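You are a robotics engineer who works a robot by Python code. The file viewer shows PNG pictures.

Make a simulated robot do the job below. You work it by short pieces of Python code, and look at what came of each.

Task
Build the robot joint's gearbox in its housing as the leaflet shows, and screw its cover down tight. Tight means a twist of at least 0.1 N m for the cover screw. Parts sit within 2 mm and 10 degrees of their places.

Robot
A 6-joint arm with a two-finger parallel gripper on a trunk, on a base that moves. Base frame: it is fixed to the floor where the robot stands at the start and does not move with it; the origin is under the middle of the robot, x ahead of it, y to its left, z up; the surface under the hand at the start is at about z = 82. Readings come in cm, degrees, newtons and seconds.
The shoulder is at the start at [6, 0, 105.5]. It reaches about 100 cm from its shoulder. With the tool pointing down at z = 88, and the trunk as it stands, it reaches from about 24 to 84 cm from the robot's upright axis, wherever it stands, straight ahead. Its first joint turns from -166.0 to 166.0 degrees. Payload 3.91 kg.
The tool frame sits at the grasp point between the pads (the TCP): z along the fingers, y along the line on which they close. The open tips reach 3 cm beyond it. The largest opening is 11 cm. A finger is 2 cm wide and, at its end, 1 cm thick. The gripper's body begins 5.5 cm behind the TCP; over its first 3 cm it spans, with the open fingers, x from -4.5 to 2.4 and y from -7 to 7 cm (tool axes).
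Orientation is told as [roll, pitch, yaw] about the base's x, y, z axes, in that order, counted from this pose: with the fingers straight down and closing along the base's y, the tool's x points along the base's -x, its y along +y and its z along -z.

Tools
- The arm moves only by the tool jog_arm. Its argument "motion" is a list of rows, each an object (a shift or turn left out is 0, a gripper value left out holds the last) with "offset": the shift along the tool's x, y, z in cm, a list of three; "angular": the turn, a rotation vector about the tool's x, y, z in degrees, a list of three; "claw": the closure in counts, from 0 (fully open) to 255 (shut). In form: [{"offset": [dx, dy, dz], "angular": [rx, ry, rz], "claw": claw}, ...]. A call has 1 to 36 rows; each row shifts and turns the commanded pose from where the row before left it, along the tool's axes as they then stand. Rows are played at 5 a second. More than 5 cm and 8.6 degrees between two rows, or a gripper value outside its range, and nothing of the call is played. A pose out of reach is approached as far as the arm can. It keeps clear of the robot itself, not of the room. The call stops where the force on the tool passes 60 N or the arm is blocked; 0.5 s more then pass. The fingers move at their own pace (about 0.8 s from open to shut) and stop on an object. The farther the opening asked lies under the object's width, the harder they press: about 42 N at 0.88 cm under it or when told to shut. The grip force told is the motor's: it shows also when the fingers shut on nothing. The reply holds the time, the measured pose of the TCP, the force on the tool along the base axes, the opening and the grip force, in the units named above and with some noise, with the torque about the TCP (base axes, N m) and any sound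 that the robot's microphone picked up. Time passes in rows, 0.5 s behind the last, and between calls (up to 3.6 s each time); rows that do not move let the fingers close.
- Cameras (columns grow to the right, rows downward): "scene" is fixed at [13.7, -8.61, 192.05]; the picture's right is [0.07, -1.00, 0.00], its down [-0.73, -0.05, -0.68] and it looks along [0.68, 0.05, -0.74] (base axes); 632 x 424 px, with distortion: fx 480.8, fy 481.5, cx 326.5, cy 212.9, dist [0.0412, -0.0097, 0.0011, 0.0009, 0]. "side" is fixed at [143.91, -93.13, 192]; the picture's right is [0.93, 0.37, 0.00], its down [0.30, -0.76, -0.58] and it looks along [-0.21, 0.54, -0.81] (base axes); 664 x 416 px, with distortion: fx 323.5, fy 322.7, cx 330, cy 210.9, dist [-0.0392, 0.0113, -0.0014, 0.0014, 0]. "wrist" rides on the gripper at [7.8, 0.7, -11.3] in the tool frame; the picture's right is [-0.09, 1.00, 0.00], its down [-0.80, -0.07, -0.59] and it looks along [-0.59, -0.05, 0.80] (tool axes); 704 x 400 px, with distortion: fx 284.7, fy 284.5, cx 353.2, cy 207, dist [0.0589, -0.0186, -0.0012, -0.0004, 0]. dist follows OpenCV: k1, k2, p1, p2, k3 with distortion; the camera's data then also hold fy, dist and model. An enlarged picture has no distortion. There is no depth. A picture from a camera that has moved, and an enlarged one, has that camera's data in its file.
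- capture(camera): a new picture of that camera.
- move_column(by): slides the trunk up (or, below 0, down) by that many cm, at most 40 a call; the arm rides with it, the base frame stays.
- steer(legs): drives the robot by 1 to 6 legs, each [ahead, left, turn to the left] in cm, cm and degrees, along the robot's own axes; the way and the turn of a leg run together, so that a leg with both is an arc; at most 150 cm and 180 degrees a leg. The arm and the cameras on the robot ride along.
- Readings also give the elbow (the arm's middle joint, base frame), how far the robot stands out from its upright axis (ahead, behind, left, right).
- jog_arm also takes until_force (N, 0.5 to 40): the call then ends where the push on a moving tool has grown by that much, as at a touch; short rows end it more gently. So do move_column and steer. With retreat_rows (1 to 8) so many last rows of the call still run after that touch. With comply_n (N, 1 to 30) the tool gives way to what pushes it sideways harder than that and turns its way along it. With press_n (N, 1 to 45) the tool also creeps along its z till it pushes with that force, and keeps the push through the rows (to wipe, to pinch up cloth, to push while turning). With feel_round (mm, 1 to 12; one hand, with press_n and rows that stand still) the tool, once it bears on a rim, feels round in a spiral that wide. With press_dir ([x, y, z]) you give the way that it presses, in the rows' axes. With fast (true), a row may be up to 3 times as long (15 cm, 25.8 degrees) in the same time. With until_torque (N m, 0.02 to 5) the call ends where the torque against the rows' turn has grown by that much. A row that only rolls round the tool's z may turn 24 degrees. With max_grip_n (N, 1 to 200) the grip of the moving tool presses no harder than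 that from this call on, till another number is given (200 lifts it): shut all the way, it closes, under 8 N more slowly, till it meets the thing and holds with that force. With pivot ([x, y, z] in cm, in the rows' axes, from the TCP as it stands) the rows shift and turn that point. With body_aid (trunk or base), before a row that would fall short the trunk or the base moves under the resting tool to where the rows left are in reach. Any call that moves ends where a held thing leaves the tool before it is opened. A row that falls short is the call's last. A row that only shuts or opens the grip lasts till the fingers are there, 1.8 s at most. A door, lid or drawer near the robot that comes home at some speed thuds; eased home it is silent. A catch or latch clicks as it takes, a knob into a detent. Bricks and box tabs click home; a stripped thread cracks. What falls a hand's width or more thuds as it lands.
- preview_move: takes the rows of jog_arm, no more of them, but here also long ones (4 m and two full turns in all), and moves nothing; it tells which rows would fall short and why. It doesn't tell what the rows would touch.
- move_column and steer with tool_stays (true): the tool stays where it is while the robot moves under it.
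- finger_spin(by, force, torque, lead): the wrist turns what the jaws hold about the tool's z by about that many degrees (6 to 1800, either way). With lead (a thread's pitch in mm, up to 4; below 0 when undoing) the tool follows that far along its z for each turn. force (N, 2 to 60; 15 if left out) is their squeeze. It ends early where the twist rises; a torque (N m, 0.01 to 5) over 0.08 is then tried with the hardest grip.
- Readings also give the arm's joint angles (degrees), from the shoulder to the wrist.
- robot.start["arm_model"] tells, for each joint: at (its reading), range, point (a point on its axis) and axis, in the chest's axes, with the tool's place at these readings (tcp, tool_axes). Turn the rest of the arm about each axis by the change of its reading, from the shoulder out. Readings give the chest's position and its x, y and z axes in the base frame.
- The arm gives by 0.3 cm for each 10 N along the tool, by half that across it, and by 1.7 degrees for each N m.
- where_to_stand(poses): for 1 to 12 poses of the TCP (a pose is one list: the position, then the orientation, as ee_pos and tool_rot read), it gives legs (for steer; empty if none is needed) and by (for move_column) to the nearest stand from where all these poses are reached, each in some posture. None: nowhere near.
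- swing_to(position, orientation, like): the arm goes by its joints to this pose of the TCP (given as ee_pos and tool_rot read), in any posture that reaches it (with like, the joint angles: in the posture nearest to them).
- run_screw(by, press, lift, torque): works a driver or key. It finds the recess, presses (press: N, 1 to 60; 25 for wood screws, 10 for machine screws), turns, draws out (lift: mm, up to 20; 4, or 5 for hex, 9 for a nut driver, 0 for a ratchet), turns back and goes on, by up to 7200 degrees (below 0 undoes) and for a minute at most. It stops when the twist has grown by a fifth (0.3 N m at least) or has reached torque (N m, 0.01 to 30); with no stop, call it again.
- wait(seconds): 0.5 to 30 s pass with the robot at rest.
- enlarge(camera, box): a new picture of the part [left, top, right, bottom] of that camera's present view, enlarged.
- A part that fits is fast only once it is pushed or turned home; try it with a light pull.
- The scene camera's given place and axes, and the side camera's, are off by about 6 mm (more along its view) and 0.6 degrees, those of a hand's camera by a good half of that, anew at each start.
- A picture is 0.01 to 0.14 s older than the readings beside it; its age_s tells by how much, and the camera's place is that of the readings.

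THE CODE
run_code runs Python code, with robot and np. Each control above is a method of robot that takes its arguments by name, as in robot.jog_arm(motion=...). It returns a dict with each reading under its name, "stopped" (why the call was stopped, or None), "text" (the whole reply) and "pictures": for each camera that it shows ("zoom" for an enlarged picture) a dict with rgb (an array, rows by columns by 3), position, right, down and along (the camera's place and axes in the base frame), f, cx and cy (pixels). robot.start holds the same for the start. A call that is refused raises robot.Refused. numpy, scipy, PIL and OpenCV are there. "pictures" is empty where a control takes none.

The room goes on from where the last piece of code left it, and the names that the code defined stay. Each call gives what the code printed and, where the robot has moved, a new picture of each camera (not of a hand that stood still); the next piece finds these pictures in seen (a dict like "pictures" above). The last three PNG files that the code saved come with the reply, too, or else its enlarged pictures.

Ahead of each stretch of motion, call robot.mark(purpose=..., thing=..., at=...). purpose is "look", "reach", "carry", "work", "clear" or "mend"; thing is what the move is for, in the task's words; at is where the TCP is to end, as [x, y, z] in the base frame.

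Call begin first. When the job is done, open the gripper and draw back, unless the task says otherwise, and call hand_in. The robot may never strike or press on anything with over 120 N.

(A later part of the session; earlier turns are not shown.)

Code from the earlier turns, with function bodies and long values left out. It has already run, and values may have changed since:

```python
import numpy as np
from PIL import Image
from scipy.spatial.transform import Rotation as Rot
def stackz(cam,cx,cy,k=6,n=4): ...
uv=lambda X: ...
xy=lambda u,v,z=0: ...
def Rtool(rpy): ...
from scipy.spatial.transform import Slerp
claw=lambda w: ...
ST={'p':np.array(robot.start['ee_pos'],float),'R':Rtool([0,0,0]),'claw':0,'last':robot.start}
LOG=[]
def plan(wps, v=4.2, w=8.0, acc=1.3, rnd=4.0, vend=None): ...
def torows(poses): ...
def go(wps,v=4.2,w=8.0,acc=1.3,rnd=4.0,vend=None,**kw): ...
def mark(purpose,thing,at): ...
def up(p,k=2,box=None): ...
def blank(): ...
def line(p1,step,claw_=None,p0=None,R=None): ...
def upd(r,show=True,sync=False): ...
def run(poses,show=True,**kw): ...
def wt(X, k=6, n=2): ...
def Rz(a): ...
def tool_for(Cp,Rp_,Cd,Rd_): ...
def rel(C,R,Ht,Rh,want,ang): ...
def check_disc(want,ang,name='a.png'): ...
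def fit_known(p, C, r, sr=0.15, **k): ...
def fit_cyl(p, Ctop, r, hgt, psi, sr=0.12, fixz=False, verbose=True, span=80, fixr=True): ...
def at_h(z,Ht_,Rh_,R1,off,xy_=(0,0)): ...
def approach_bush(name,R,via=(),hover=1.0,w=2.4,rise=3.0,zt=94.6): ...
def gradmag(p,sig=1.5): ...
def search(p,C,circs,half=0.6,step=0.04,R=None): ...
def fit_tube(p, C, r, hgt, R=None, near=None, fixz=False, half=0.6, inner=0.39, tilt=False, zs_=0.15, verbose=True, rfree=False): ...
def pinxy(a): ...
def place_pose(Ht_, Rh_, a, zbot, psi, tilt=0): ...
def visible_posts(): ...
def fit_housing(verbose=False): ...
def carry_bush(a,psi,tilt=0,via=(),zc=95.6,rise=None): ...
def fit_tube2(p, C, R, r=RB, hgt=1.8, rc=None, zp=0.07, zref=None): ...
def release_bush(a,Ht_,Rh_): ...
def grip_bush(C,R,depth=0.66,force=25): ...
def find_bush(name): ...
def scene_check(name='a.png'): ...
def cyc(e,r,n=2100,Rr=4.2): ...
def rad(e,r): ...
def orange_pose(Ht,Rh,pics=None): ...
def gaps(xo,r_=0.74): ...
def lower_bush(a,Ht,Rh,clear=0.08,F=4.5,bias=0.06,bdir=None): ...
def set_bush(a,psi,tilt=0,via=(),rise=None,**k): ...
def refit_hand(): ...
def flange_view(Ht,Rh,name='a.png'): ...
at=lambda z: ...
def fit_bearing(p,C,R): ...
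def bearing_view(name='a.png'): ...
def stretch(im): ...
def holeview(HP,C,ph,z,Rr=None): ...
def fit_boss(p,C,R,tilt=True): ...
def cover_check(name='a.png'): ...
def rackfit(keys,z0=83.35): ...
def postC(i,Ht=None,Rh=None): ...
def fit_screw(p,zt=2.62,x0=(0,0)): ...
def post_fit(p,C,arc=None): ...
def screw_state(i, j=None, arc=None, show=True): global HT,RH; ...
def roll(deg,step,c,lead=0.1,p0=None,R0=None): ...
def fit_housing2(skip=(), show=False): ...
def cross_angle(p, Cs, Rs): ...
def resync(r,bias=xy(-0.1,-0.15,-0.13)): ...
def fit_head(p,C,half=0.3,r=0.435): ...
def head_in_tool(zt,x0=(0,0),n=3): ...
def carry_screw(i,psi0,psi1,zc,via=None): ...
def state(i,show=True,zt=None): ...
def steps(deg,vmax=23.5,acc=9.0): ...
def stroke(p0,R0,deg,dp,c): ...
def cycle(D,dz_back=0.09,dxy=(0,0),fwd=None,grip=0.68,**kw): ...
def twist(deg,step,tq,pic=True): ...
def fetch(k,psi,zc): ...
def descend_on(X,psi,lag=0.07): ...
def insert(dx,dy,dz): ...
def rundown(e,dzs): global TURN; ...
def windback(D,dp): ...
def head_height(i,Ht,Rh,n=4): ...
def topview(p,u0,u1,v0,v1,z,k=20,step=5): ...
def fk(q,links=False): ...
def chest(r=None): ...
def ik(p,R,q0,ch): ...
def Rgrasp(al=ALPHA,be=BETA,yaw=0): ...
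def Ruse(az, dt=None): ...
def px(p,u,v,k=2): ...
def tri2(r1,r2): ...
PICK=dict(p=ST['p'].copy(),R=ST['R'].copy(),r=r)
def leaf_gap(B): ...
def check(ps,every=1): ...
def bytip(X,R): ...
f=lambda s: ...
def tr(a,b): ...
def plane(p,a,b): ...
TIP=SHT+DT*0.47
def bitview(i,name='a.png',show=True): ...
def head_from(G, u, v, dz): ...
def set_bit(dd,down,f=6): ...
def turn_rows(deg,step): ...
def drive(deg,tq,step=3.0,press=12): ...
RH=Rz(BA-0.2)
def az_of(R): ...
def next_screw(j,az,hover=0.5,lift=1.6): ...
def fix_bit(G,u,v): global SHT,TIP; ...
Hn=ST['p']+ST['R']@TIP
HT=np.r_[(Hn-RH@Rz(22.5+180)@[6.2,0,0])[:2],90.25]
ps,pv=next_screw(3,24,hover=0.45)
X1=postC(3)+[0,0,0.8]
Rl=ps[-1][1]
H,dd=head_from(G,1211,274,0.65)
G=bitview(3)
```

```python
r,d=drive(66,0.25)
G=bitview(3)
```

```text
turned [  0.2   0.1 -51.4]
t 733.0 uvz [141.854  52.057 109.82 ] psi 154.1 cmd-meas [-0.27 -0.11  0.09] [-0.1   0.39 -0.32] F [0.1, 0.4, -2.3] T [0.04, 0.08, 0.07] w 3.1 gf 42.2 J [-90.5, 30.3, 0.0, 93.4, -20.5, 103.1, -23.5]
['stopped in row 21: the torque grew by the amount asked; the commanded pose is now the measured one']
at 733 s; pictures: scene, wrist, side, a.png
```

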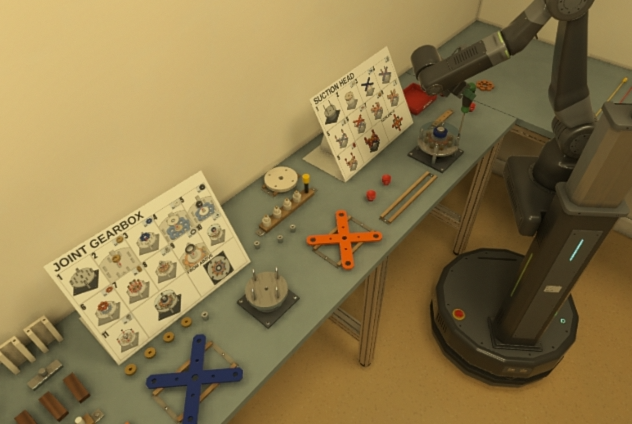

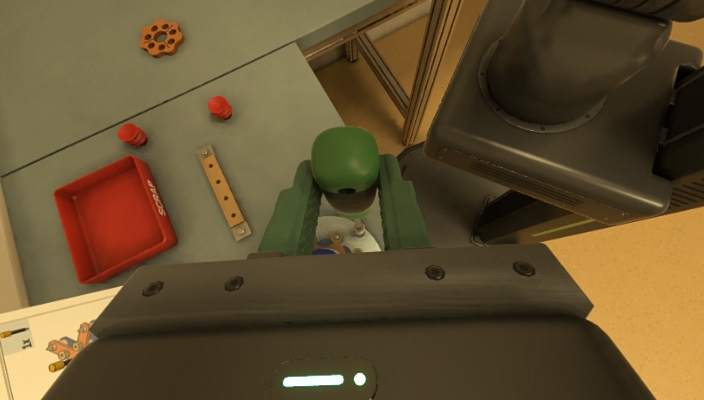

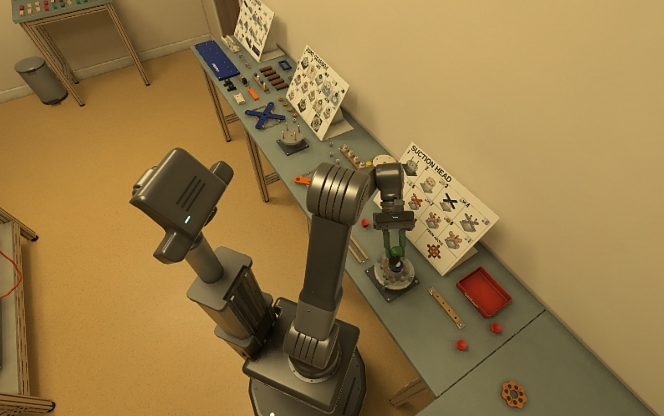

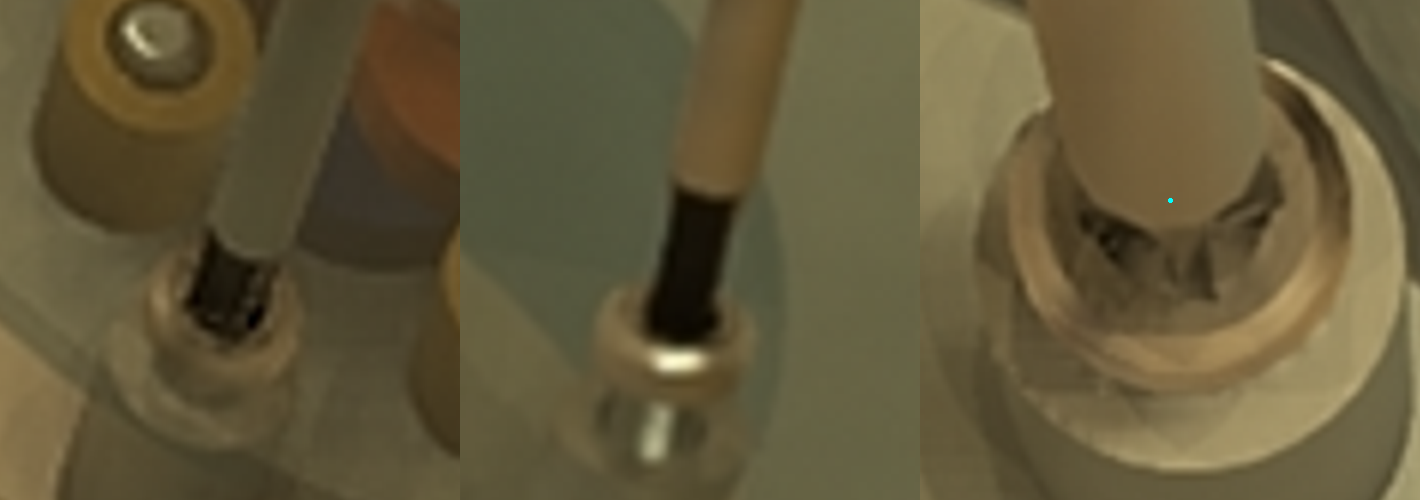

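```python
Hn=ST['p']+ST['R']@TIP;print(uv(Hn))
HT=np.r_[(Hn-RH@Rz(22.5+270)@[6.2,0,0])[:2],90.25];print(uv(HT),az_of(ST['R']))
ps,pv=next_screw(0,21.5,hover=0.45)
X1=postC(0)+[0,0,0.8];Rl=ps[-1][1];print(robot.preview_move(motion=torows(ps+[(bytip(X1,Rz(-a)@Rl),Rz(-a)@Rl,255) for a in (20,40,55,62,70)]))['text'])
if pv.startswith('every'):
    mark('carry','screwdriver',ps[-1][0]-[0,0,0.7]);r=run(ps);G=bitview(0)
else: blank()
```

```text
[143.467  50.818  91.2  ]
[141.114  56.555  90.25 ] -27.444935677401205
0 tip [143.5  50.8  91.6] [-91.  30.  93. -20. 104. -24.] 0.0 vmax 62.8 zmin 91.6 leaf 23.3 arm-leaf 31.4
4 tip [144.4  53.   93.1] [-92.  27.  95. -29. 100. -34.] 0.0 vmax 62.0 zmin 93.1 leaf 22.1 arm-leaf 34.0
8 tip [146.2  57.2  93. ] [-92.  23. 104. -44.  84. -48.] 0.0 vmax 62.2 zmin 93.0 leaf 18.4 arm-leaf 37.1
12 tip [146.9  58.9  91.7] [-91.  23. 108. -50.  75. -51.] 0.0 vmax 62.8 zmin 91.7 leaf 16.2 arm-leaf 37.5
13 every row is in reach
every row is in reach
t 735.8 uvz [144.879  58.179 110.38 ] psi -157.2 cmd-meas [-0.12  0.04  0.03] [ 0.28  0.45 -0.08] F [-0.3, 0.1, 0.0] T [0.0, 0.0, 0.0] w 3.1 gf 41.8 J [-90.7, 22.5, 0.0, 108.8, -50.9, 75.0, -50.3]
at 736 s; pictures: scene, wrist, side, a.png
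```

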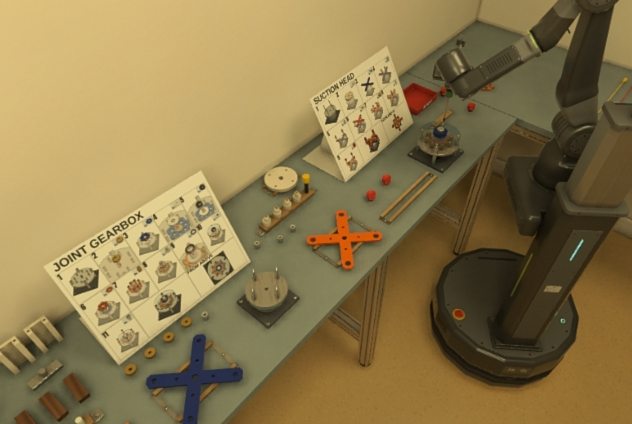

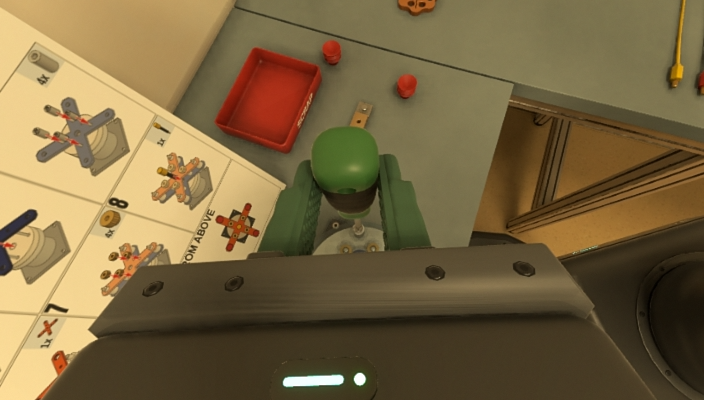

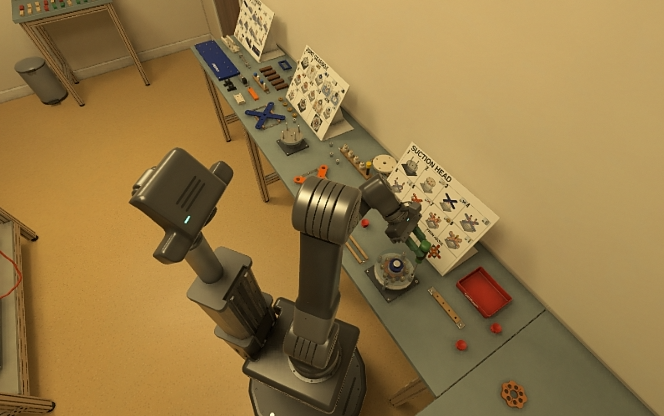

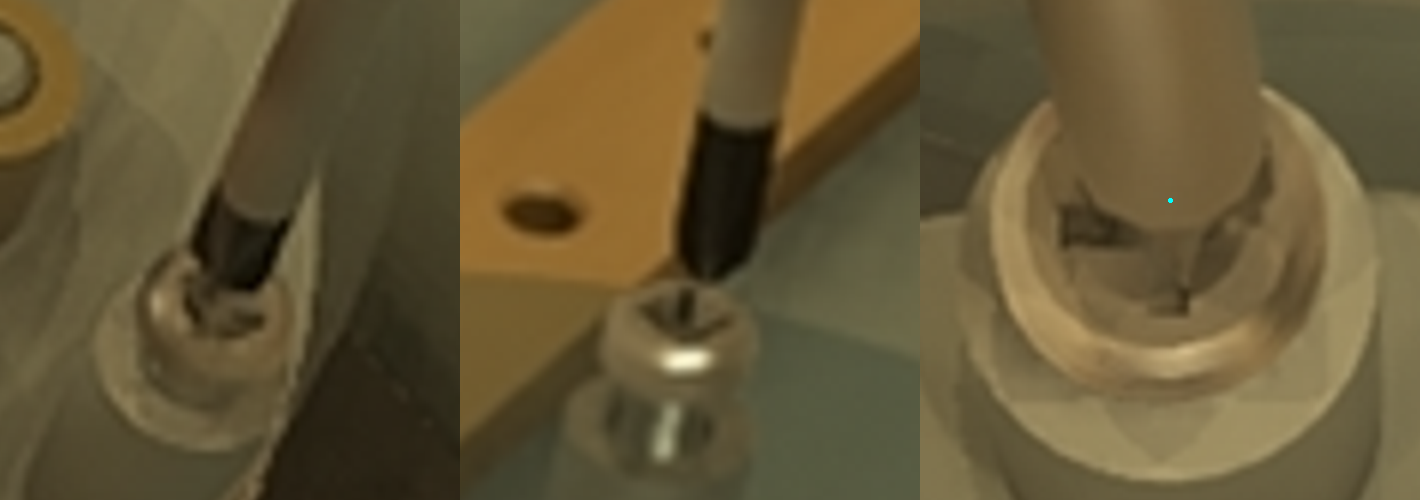

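```python
fix_bit(G,1172,200)
H,dd=head_from(G,1159,217,0.55)
mark('work','cover screw',ST['p']+dd*[1,1,0]-[0,0,0.55])
r=set_bit(dd*0.9,0.9,5)
G=bitview(0)
```

```text
head-bit [ 0.024  0.067 -0.55 ]
t 738.0 uvz [144.795  58.341 109.78 ] psi -157.0 cmd-meas [-0.01 -0.06  0.  ] [ 0.3   0.55 -0.28] F [0.0, -0.4, 1.8] T [-0.1, -0.05, -0.01] w 3.1 gf 41.4 J [-90.6, 23.3, 0.0, 109.1, -51.2, 74.4, -49.6]
["stopped in row 9: the force on the tool changed by as much as was asked; the commanded pose now lies on the row's line, as far along as the tool got"]
went [ 0.022  0.06  -0.63 ]
at 738 s; pictures: scene, wrist, side, a.png
```

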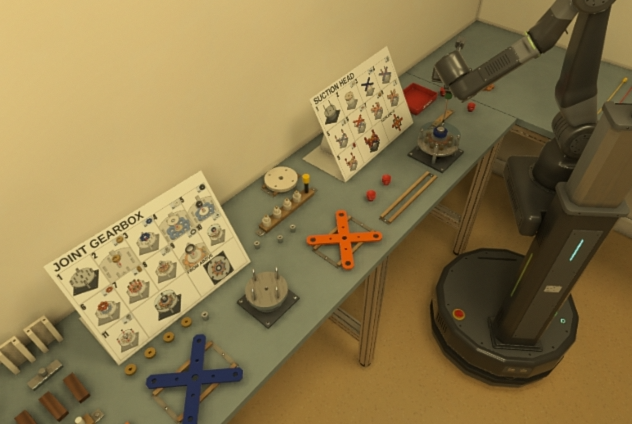

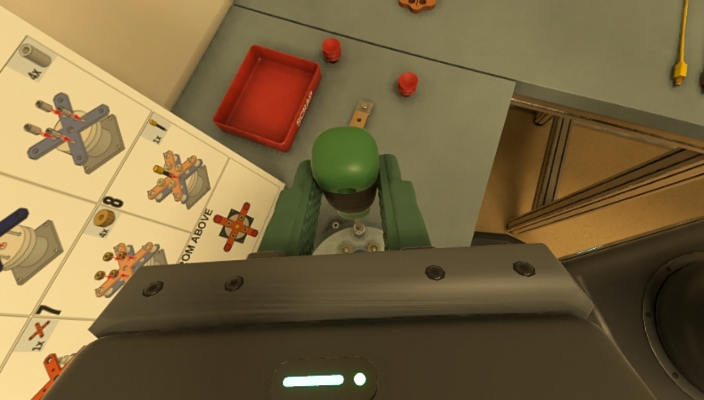

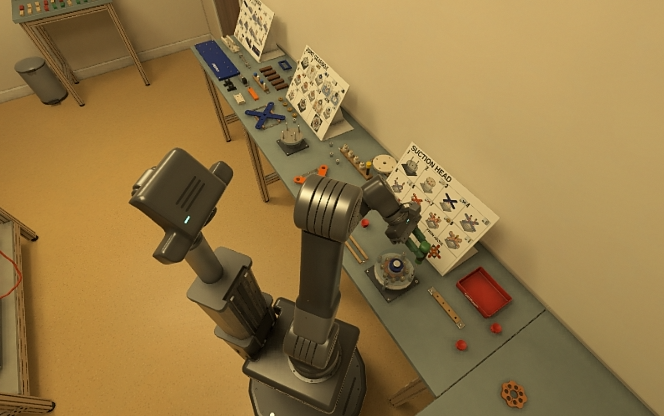

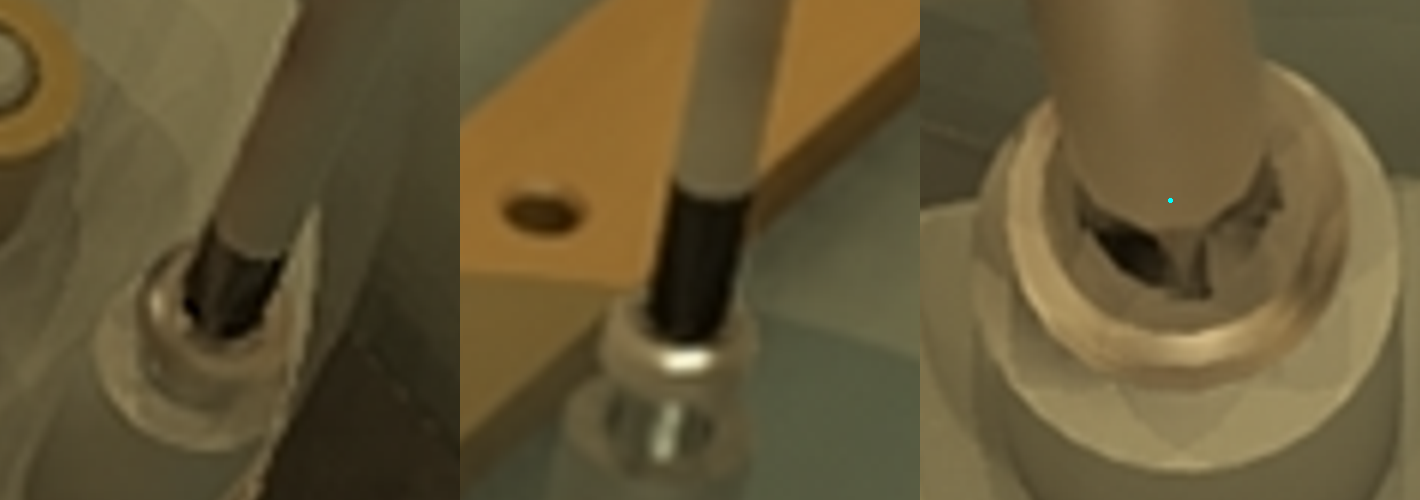

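```python
r,d=drive(66,0.25)
G=bitview(0)
```

```text
turned [  0.2  -0.3 -29.9]
t 742.3 uvz [144.795  59.527 109.79 ] psi 173.1 cmd-meas [-0.07 -0.11 -0.01] [ 0.43  0.68 -0.28] F [-0.6, 0.5, 1.5] T [-0.02, -0.02, 0.01] w 3.1 gf 42.0 J [-86.4, 32.5, 0.0, 92.8, -36.3, 93.2, -39.8]
['stopped in row 14: the torque grew by the amount asked; the commanded pose is now the measured one']
at 742 s; pictures: scene, wrist, side, a.png
```

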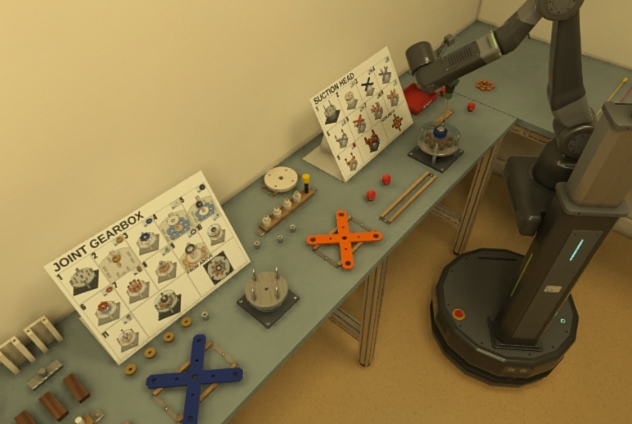

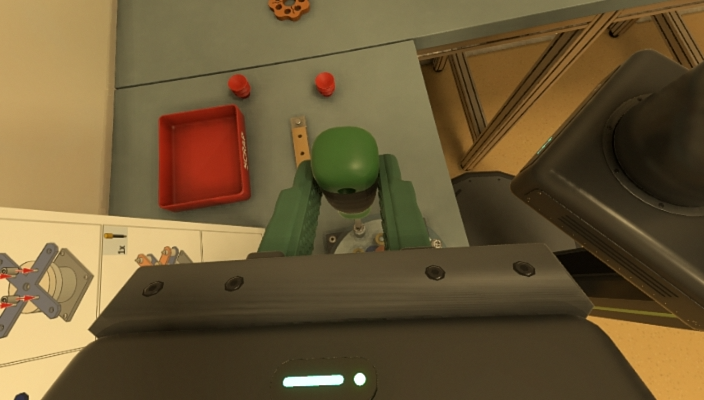

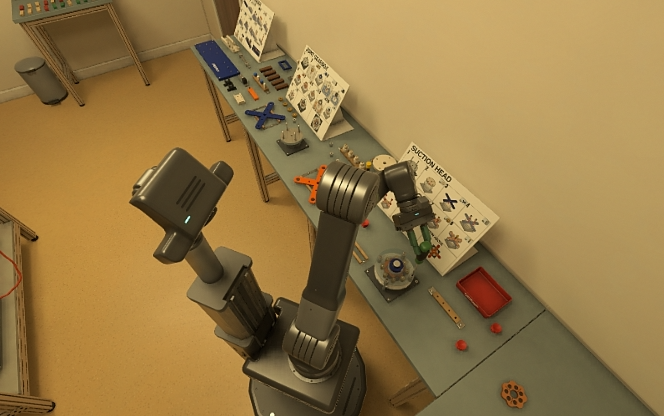

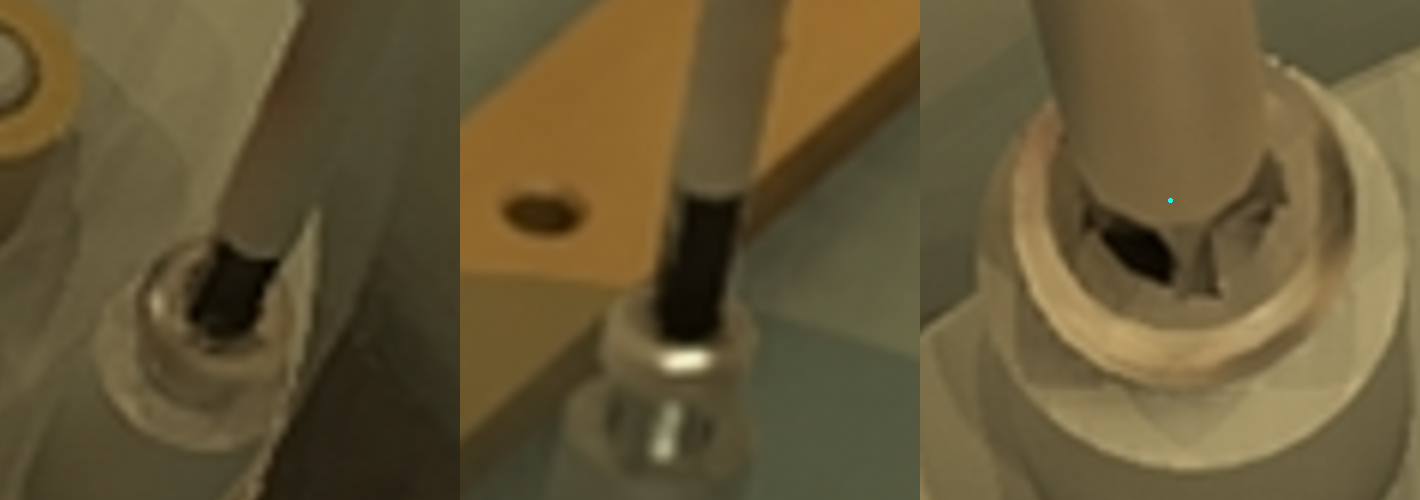

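```python
upd(r,False,sync=True)
pP=np.array(PICK['r']['ee_pos']);RPk=Rtool(PICK['r']['tool_rot'])
R0=ST['R'].copy();X0=ST['p']+R0@TIP;sl=Slerp([0,1],Rot.from_matrix([R0,RPk]));f=lambda s:sl(s).as_matrix()
ps=plan([(bytip(X0+[0,0,3.2],R0),R0,None),(bytip(xy(158.5,68,95.5),f(0.6)),f(0.6),None),(pP+xy(0.3,-2.2,7.0),RPk,None),(pP+xy(0,-0.4,1.6),RPk,None)],v=3.8,w=6.5,acc=0.8,rnd=4)
check(ps,2);pv=robot.preview_move(motion=torows(ps))['text'];print(len(ps),pv)
```

```text
0 tip [147.2  59.1  91.7] [-86.  32.  92. -36.  94. -40.] 0.0 vmax 67.0 zmin 91.7 leaf 16.0 arm-leaf 29.2
2 tip [147.5  59.4  94. ] [-85.  30.  91. -36.  95. -44.] 0.0 vmax 67.2 zmin 94.0 leaf 16.9 arm-leaf 30.7
4 tip [149.6  61.5  93.2] [-76.  25.  93. -34.  83. -52.] 0.0 vmax 68.1 zmin 93.2 leaf 14.7 arm-leaf 31.4
6 tip [152.1  63.8  93. ] [-63.  23.  93. -27.  71. -66.] 0.0 vmax 69.1 zmin 93.0 leaf 12.7 arm-leaf 31.8
8 tip [154.8  65.9  93.7] [-50.  24.  88. -15.  65. -86.] 0.0 vmax 70.4 zmin 93.7 leaf 11.8 arm-leaf 32.8
10 tip [157.6  68.   94.9] [ -38.   29.   79.    0.   66. -105.] 0.0 vmax 72.0 zmin 94.9 leaf 11.9 arm-leaf 35.8
12 tip [157.2  73.   93.7] [ -33.   39.   68.   12.   70. -115.] 0.0 vmax 76.8 zmin 93.7 leaf 7.9 arm-leaf 34.6
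14 tip [156.   78.8  91.9] [ -31.   51.   56.   22.   75. -120.] 0.0 vmax 82.6 zmin 91.9 leaf 5.1 arm-leaf 33.1
16 tip [155.4  84.5  90.4] [ -30.   63.   40.   31.   82. -123.] 0.0 vmax 88.5 zmin 90.4 leaf 8.0 arm-leaf 32.4
18 tip [155.2  88.6  87.8] [ -29.   74.   25.   37.   88. -122.] 0.0 vmax 92.9 zmin 87.5 leaf 12.3 arm-leaf 30.9
20 tip [155.   89.8  84.6] [ -30.   78.   21.   37.   87. -122.] 0.0 vmax 94.1 zmin 84.2 leaf 14.7 arm-leaf 29.7
21 tip [155.   90.   84.1] [ -30.   79.   21.   37.   87. -122.] 0.0 vmax 94.3 zmin 83.7 leaf 15.1 arm-leaf 29.5
22 every row is in reach
at 742 s; pictures: scene, wrist, side
```

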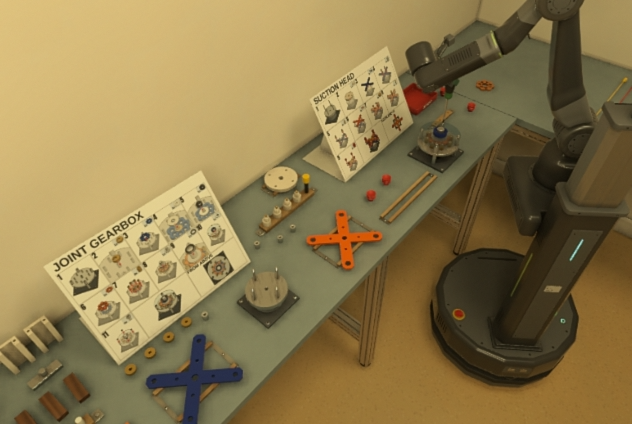

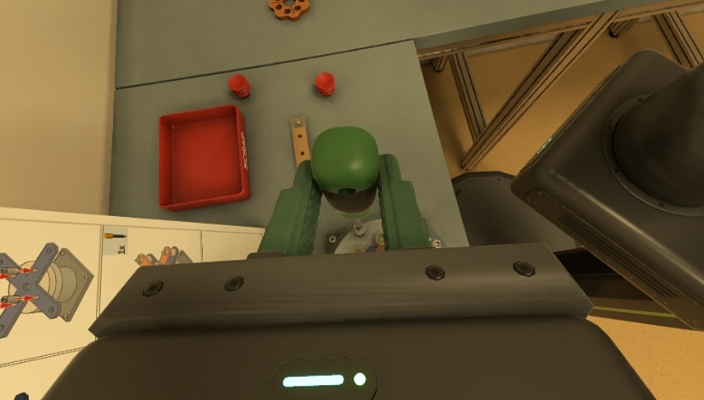

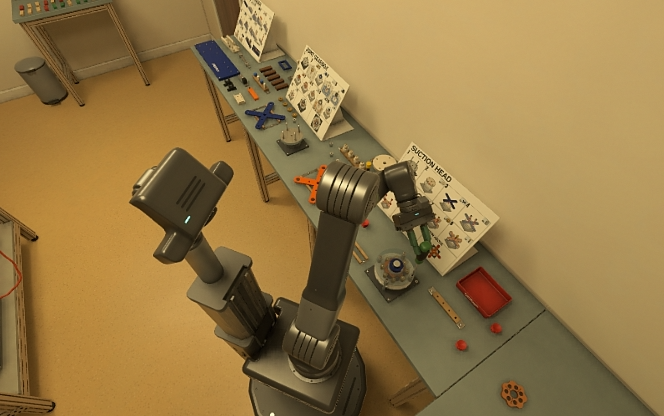

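```python
ps=plan([(bytip(X0+[0,0,3.4],R0),R0,None),(bytip(xy(158.5,68,96),f(0.6)),f(0.6),None),(pP+xy(0.3,-2.2,7.0),RPk,None),(pP+xy(0,-0.6,1.6),RPk,None)],v=3.8,w=6.5,acc=0.8,rnd=4)
mark('carry','screwdriver',pP)
r=run(ps)
print('to pick pose',uv(pP-np.array(r['ee_pos'])),np.degrees(Rot.from_matrix(RPk@Rtool(r['tool_rot']).T).as_rotvec()))
```

```text
t 747.6 uvz [173.616  88.694  87.2  ] psi 180.0 cmd-meas [-0.08  0.11  0.11] [-0.05 -0.09  0.1 ] F [0.9, 0.9, -0.8] T [-0.04, -0.03, 0.01] w 3.1 gf 42.0 J [-29.6, 78.1, 0.0, 22.7, 37.2, 86.2, -122.7]
to pick pose [-0.083  0.712 -1.49 ] [-0.047 -0.088  0.1  ]
at 748 s; pictures: scene, wrist, side
```

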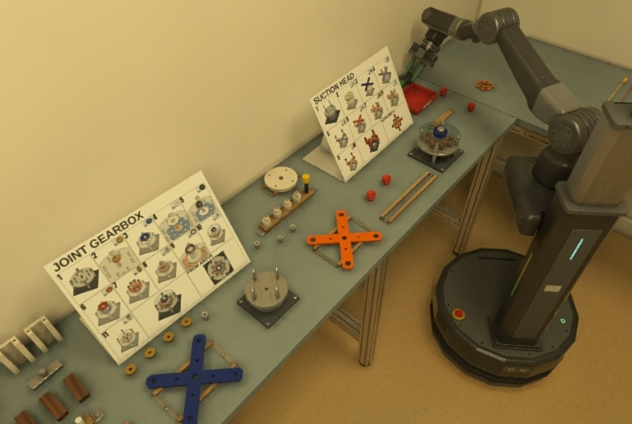

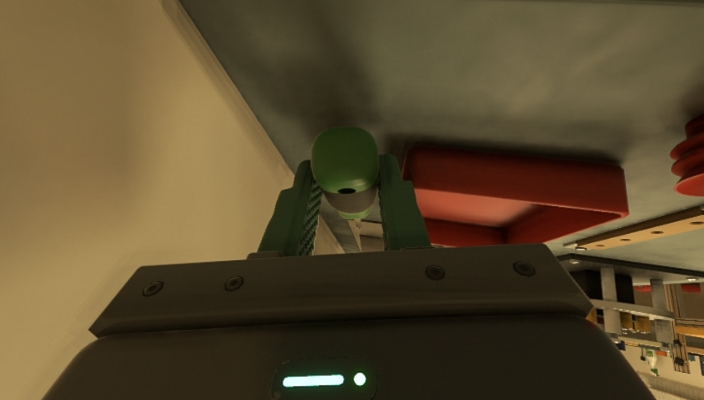

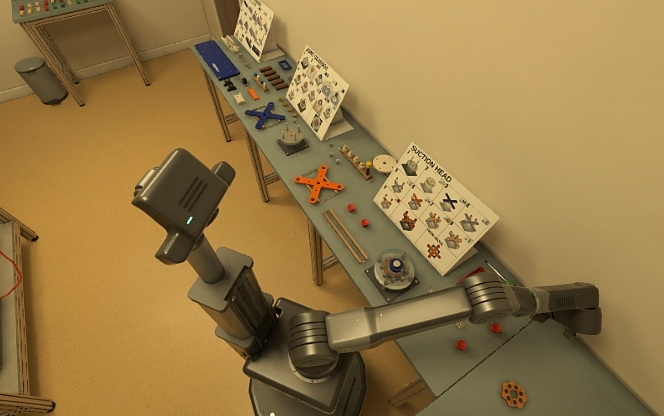

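```python
p0=ST['p'].copy();dl=pP-np.array(r['ee_pos']);pa=p0+dl+xy(0,-0.05,0.4);pb=p0+dl+xy(0,-0.05,-0.3)
r=run(line(pa,0.45)+line(pb,0.1,p0=pa),until_force=3)
print('to pick pose',uv(pP-np.array(r['ee_pos'])))
D7=wt(ST['p']+ST['R']@[-3,0,5],2.2,2);up(D7,2).save('a.png')
```

```text
t 749.8 uvz [173.383  89.457  85.64 ] psi 179.8 cmd-meas [ 0.07  0.01 -0.12] [-0.29 -0.19  0.21] F [0.4, -0.4, 1.1] T [0.09, 0.11, -0.06] w 3.1 gf 41.7 J [-29.9, 80.5, 0.0, 20.0, 37.4, 86.2, -122.3]
to pick pose [ 0.15 -0.05  0.07]
at 750 s; pictures: scene, wrist, side, a.png
```

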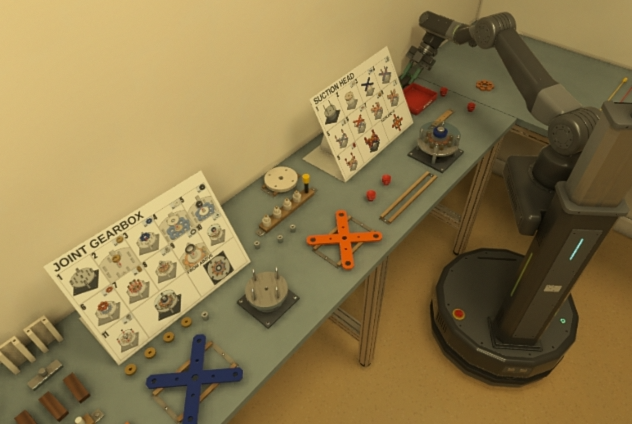

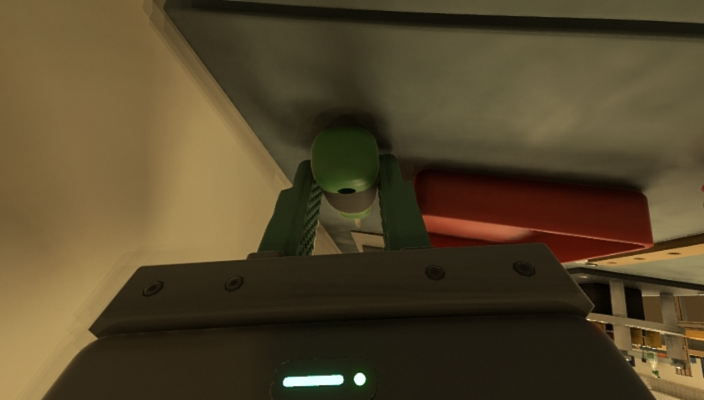

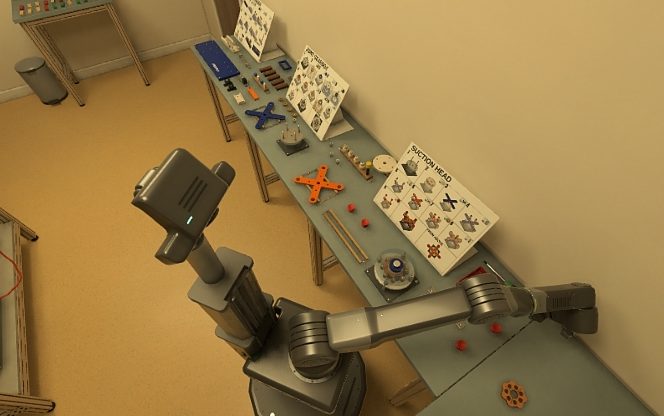

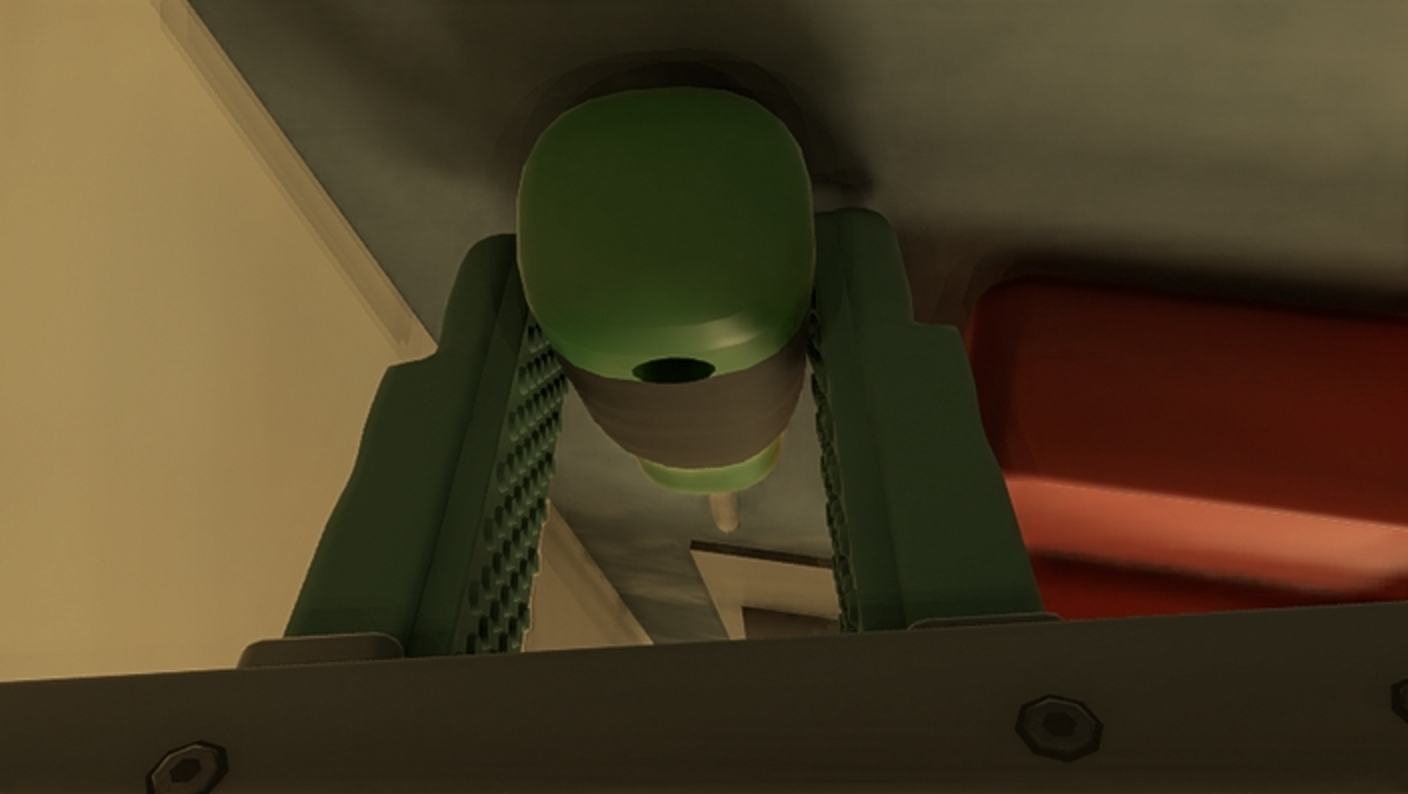

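```python
p0=ST['p'].copy();R0=ST['R'].copy();pe=xy(173,68,103)
mark('clear','screwdriver',pe)
r=run([(p0,R0,claw(3.0)),(p0,R0,claw(3.4)),(p0,R0,claw(3.9))],show=False)
r=go([(p0-R0@[0,0,5.0],None,4.1),(pe,None,7.0)],v=4.0,acc=0.7,rnd=2.5)
F1=wt(xy(141.2,56.6,89),5,3);up(F1,2).rotate(180).save('a.png')
SD2=stackz('side',503,290,6,3);topview(SD2,146,184,68,100,81.3,30,2).save('b.png')
A=stackz('side',394,272,6,3);up(A,2).save('c.png')
```

```text
t 754.1 uvz [172.957  67.957 102.85 ] psi -180.0 cmd-meas [0.04 0.04 0.15] [ 0.   -0.34 -0.01] F [-0.2, 0.0, -0.4] T [0.03, -0.02, 0.01] w 6.89 gf 0.0 J [-21.7, 43.9, 0.0, 66.2, 36.1, 83.6, -134.3]
at 754 s; pictures: scene, wrist, side, a.png, b.png, c.png
```

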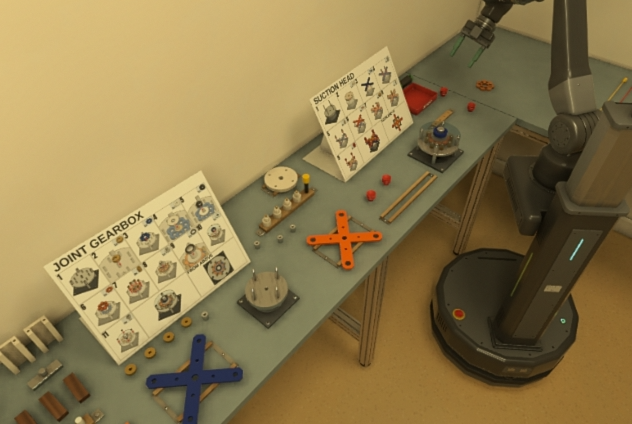

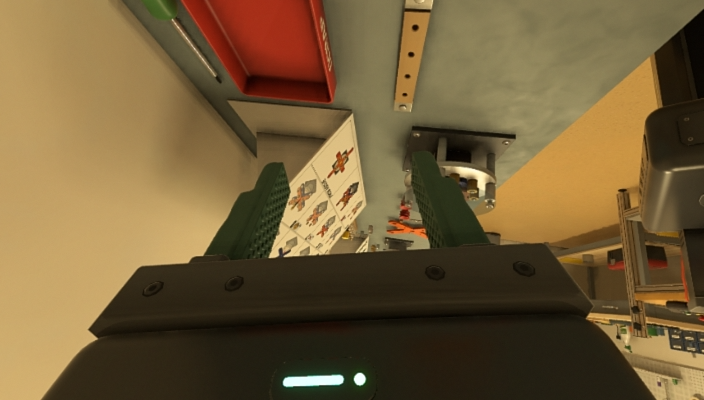

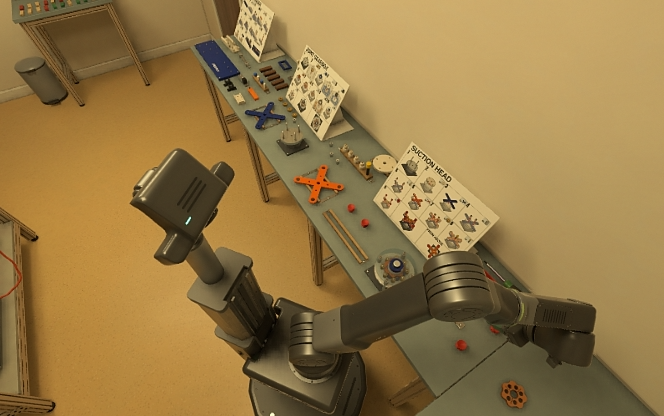

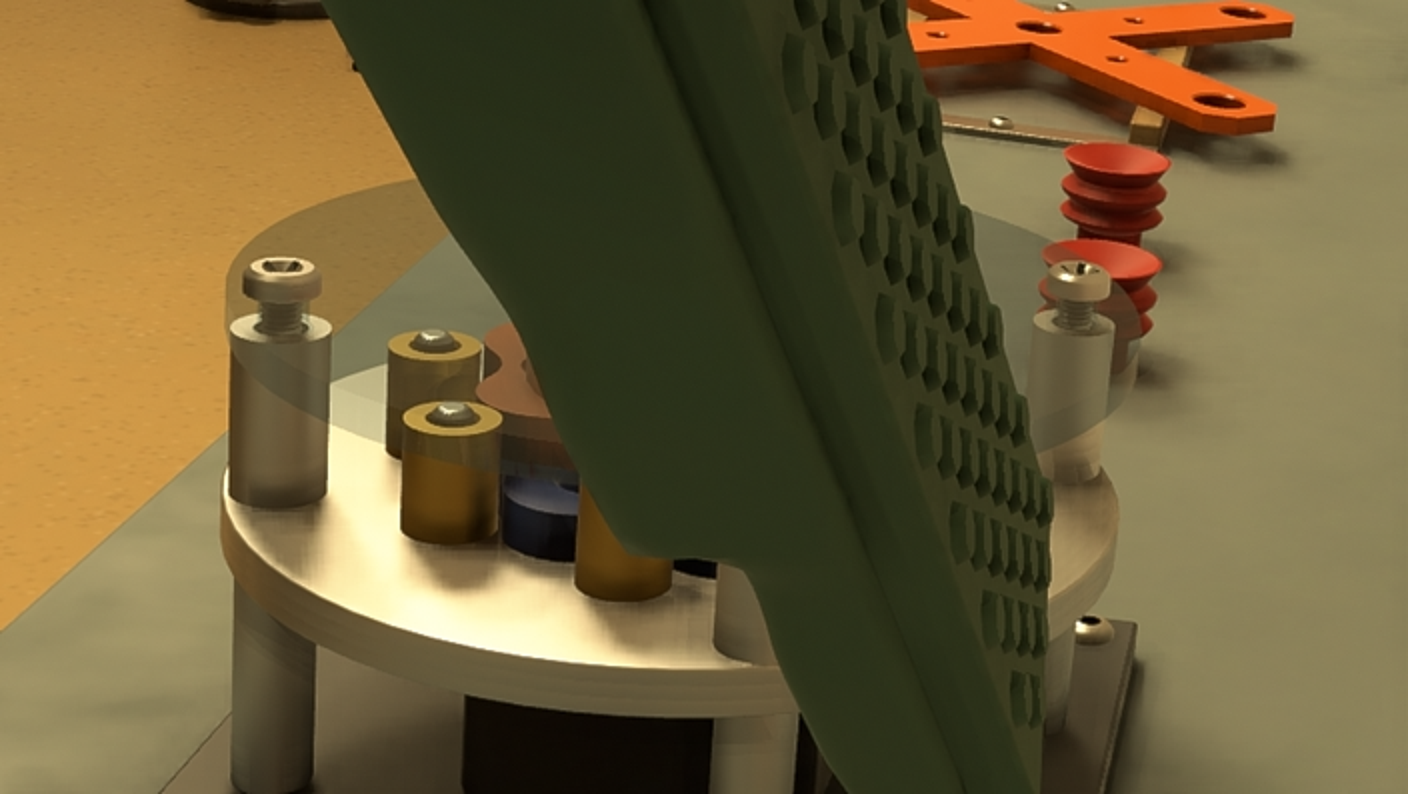

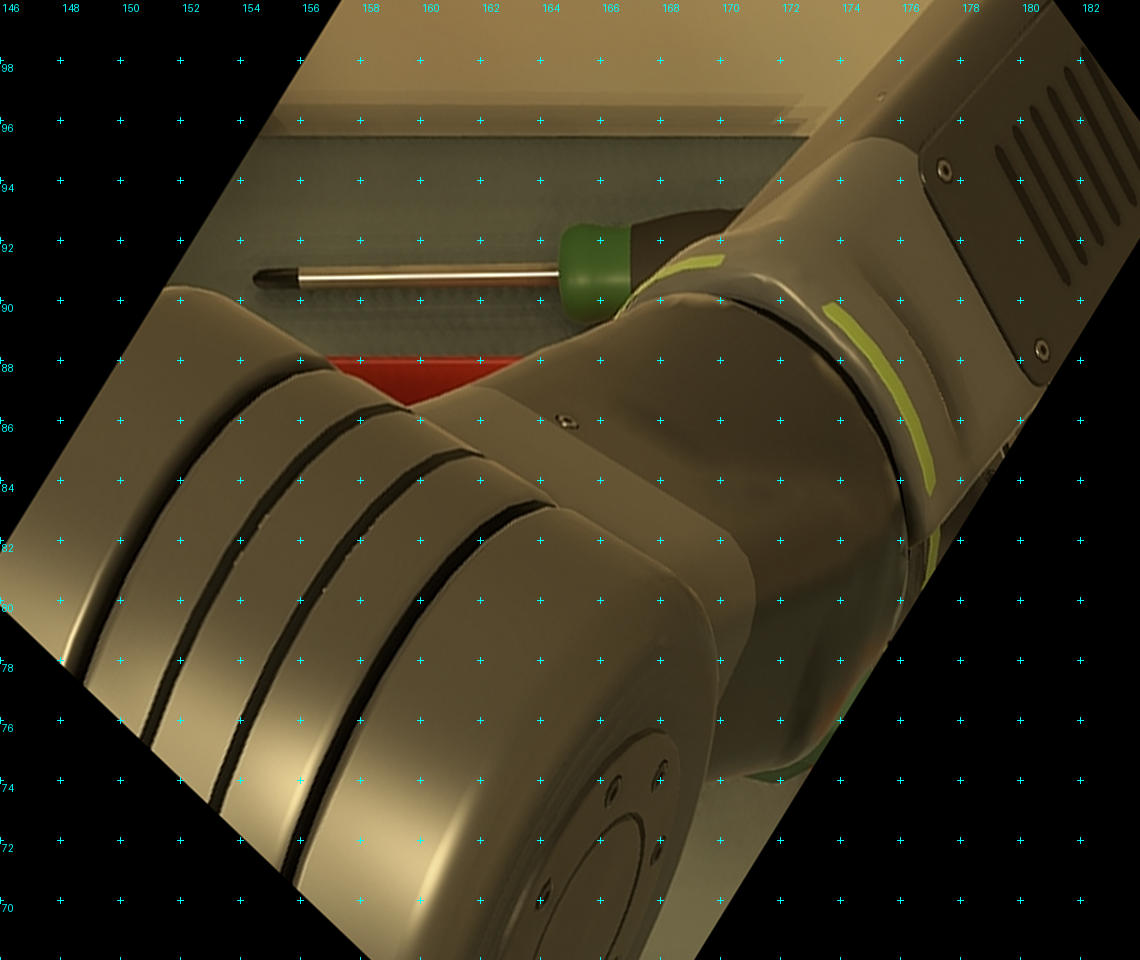

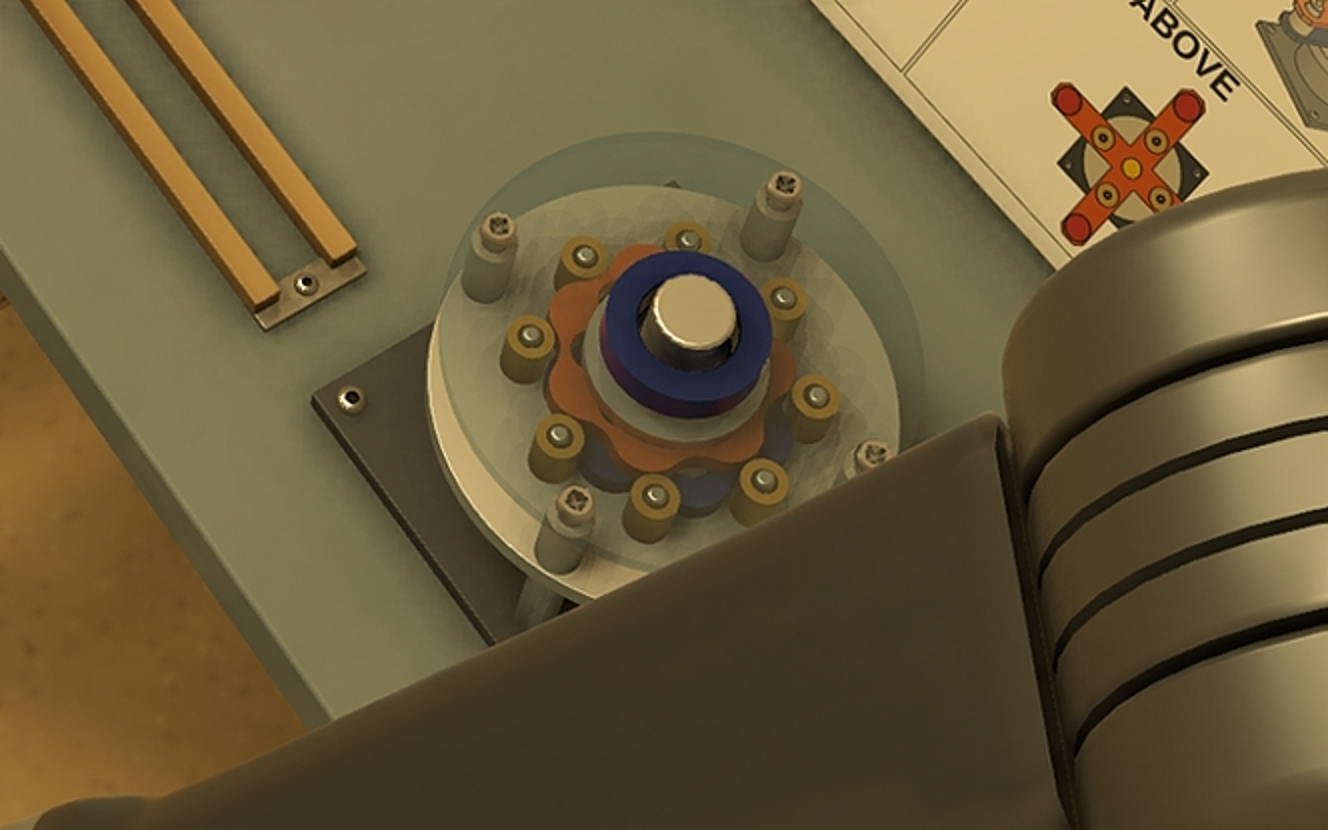

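```python
B=stackz('scene',440,140,6,3);up(B,2).save('a.png')
ims=[]
for cam in ('scene','side'):
    a=robot.start['pictures'][cam]['rgb'];b=robot.capture(camera=cam)['pictures'][cam]['rgb']
    ims.append(np.hstack([a[:416,:632],b[:416,:632]]))
Image.fromarray(np.vstack(ims)).save('b.png')
keys=set()
for l in LOG:
    keys|=set(l.keys())
    if any(w in l.get('text','').lower() for w in ('crack','thud','click','sound','heard')): print(l.get('time_s'),[x for x in l['text'].split('\n') if any(w in x.lower() for w in ('crack','thud','click','sound','heard'))])
print(keys, max(np.linalg.norm(l['ft_force']) for l in LOG if 'ft_force' in l))
```

```text
{'stopped', 'ee_pos', 'chest position', 'stopped in row 10', 'stopped in row 11', 'width', 'stopped in row 22', 'stopped in row 27', 'tool_rot', "joints allow a turn about the tool's z of", 'ft_force', 'stopped in row 14', 'robot x, y, heading', 'gripper_force', 'stopped in row 21', 'strokes', 'stopped in row 9', 'trunk travel left (down, up)', 'the tool went since the first touch', 'stopped in row 4', 'torque', 'elbow', 'stopped in row 17', 'time_s', 'text', 'stopped in row 12', 'stopped in row 8', 'stopped in row 29', 'mean force', 'stopped in row 23', 'joint angles', 'stopped in row 13', 'chest axes', 'fingers rolled', 'stands out', 'stopped in row 24'} 7.792945527847606
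at 754 s; pictures: a.png, b.png
```

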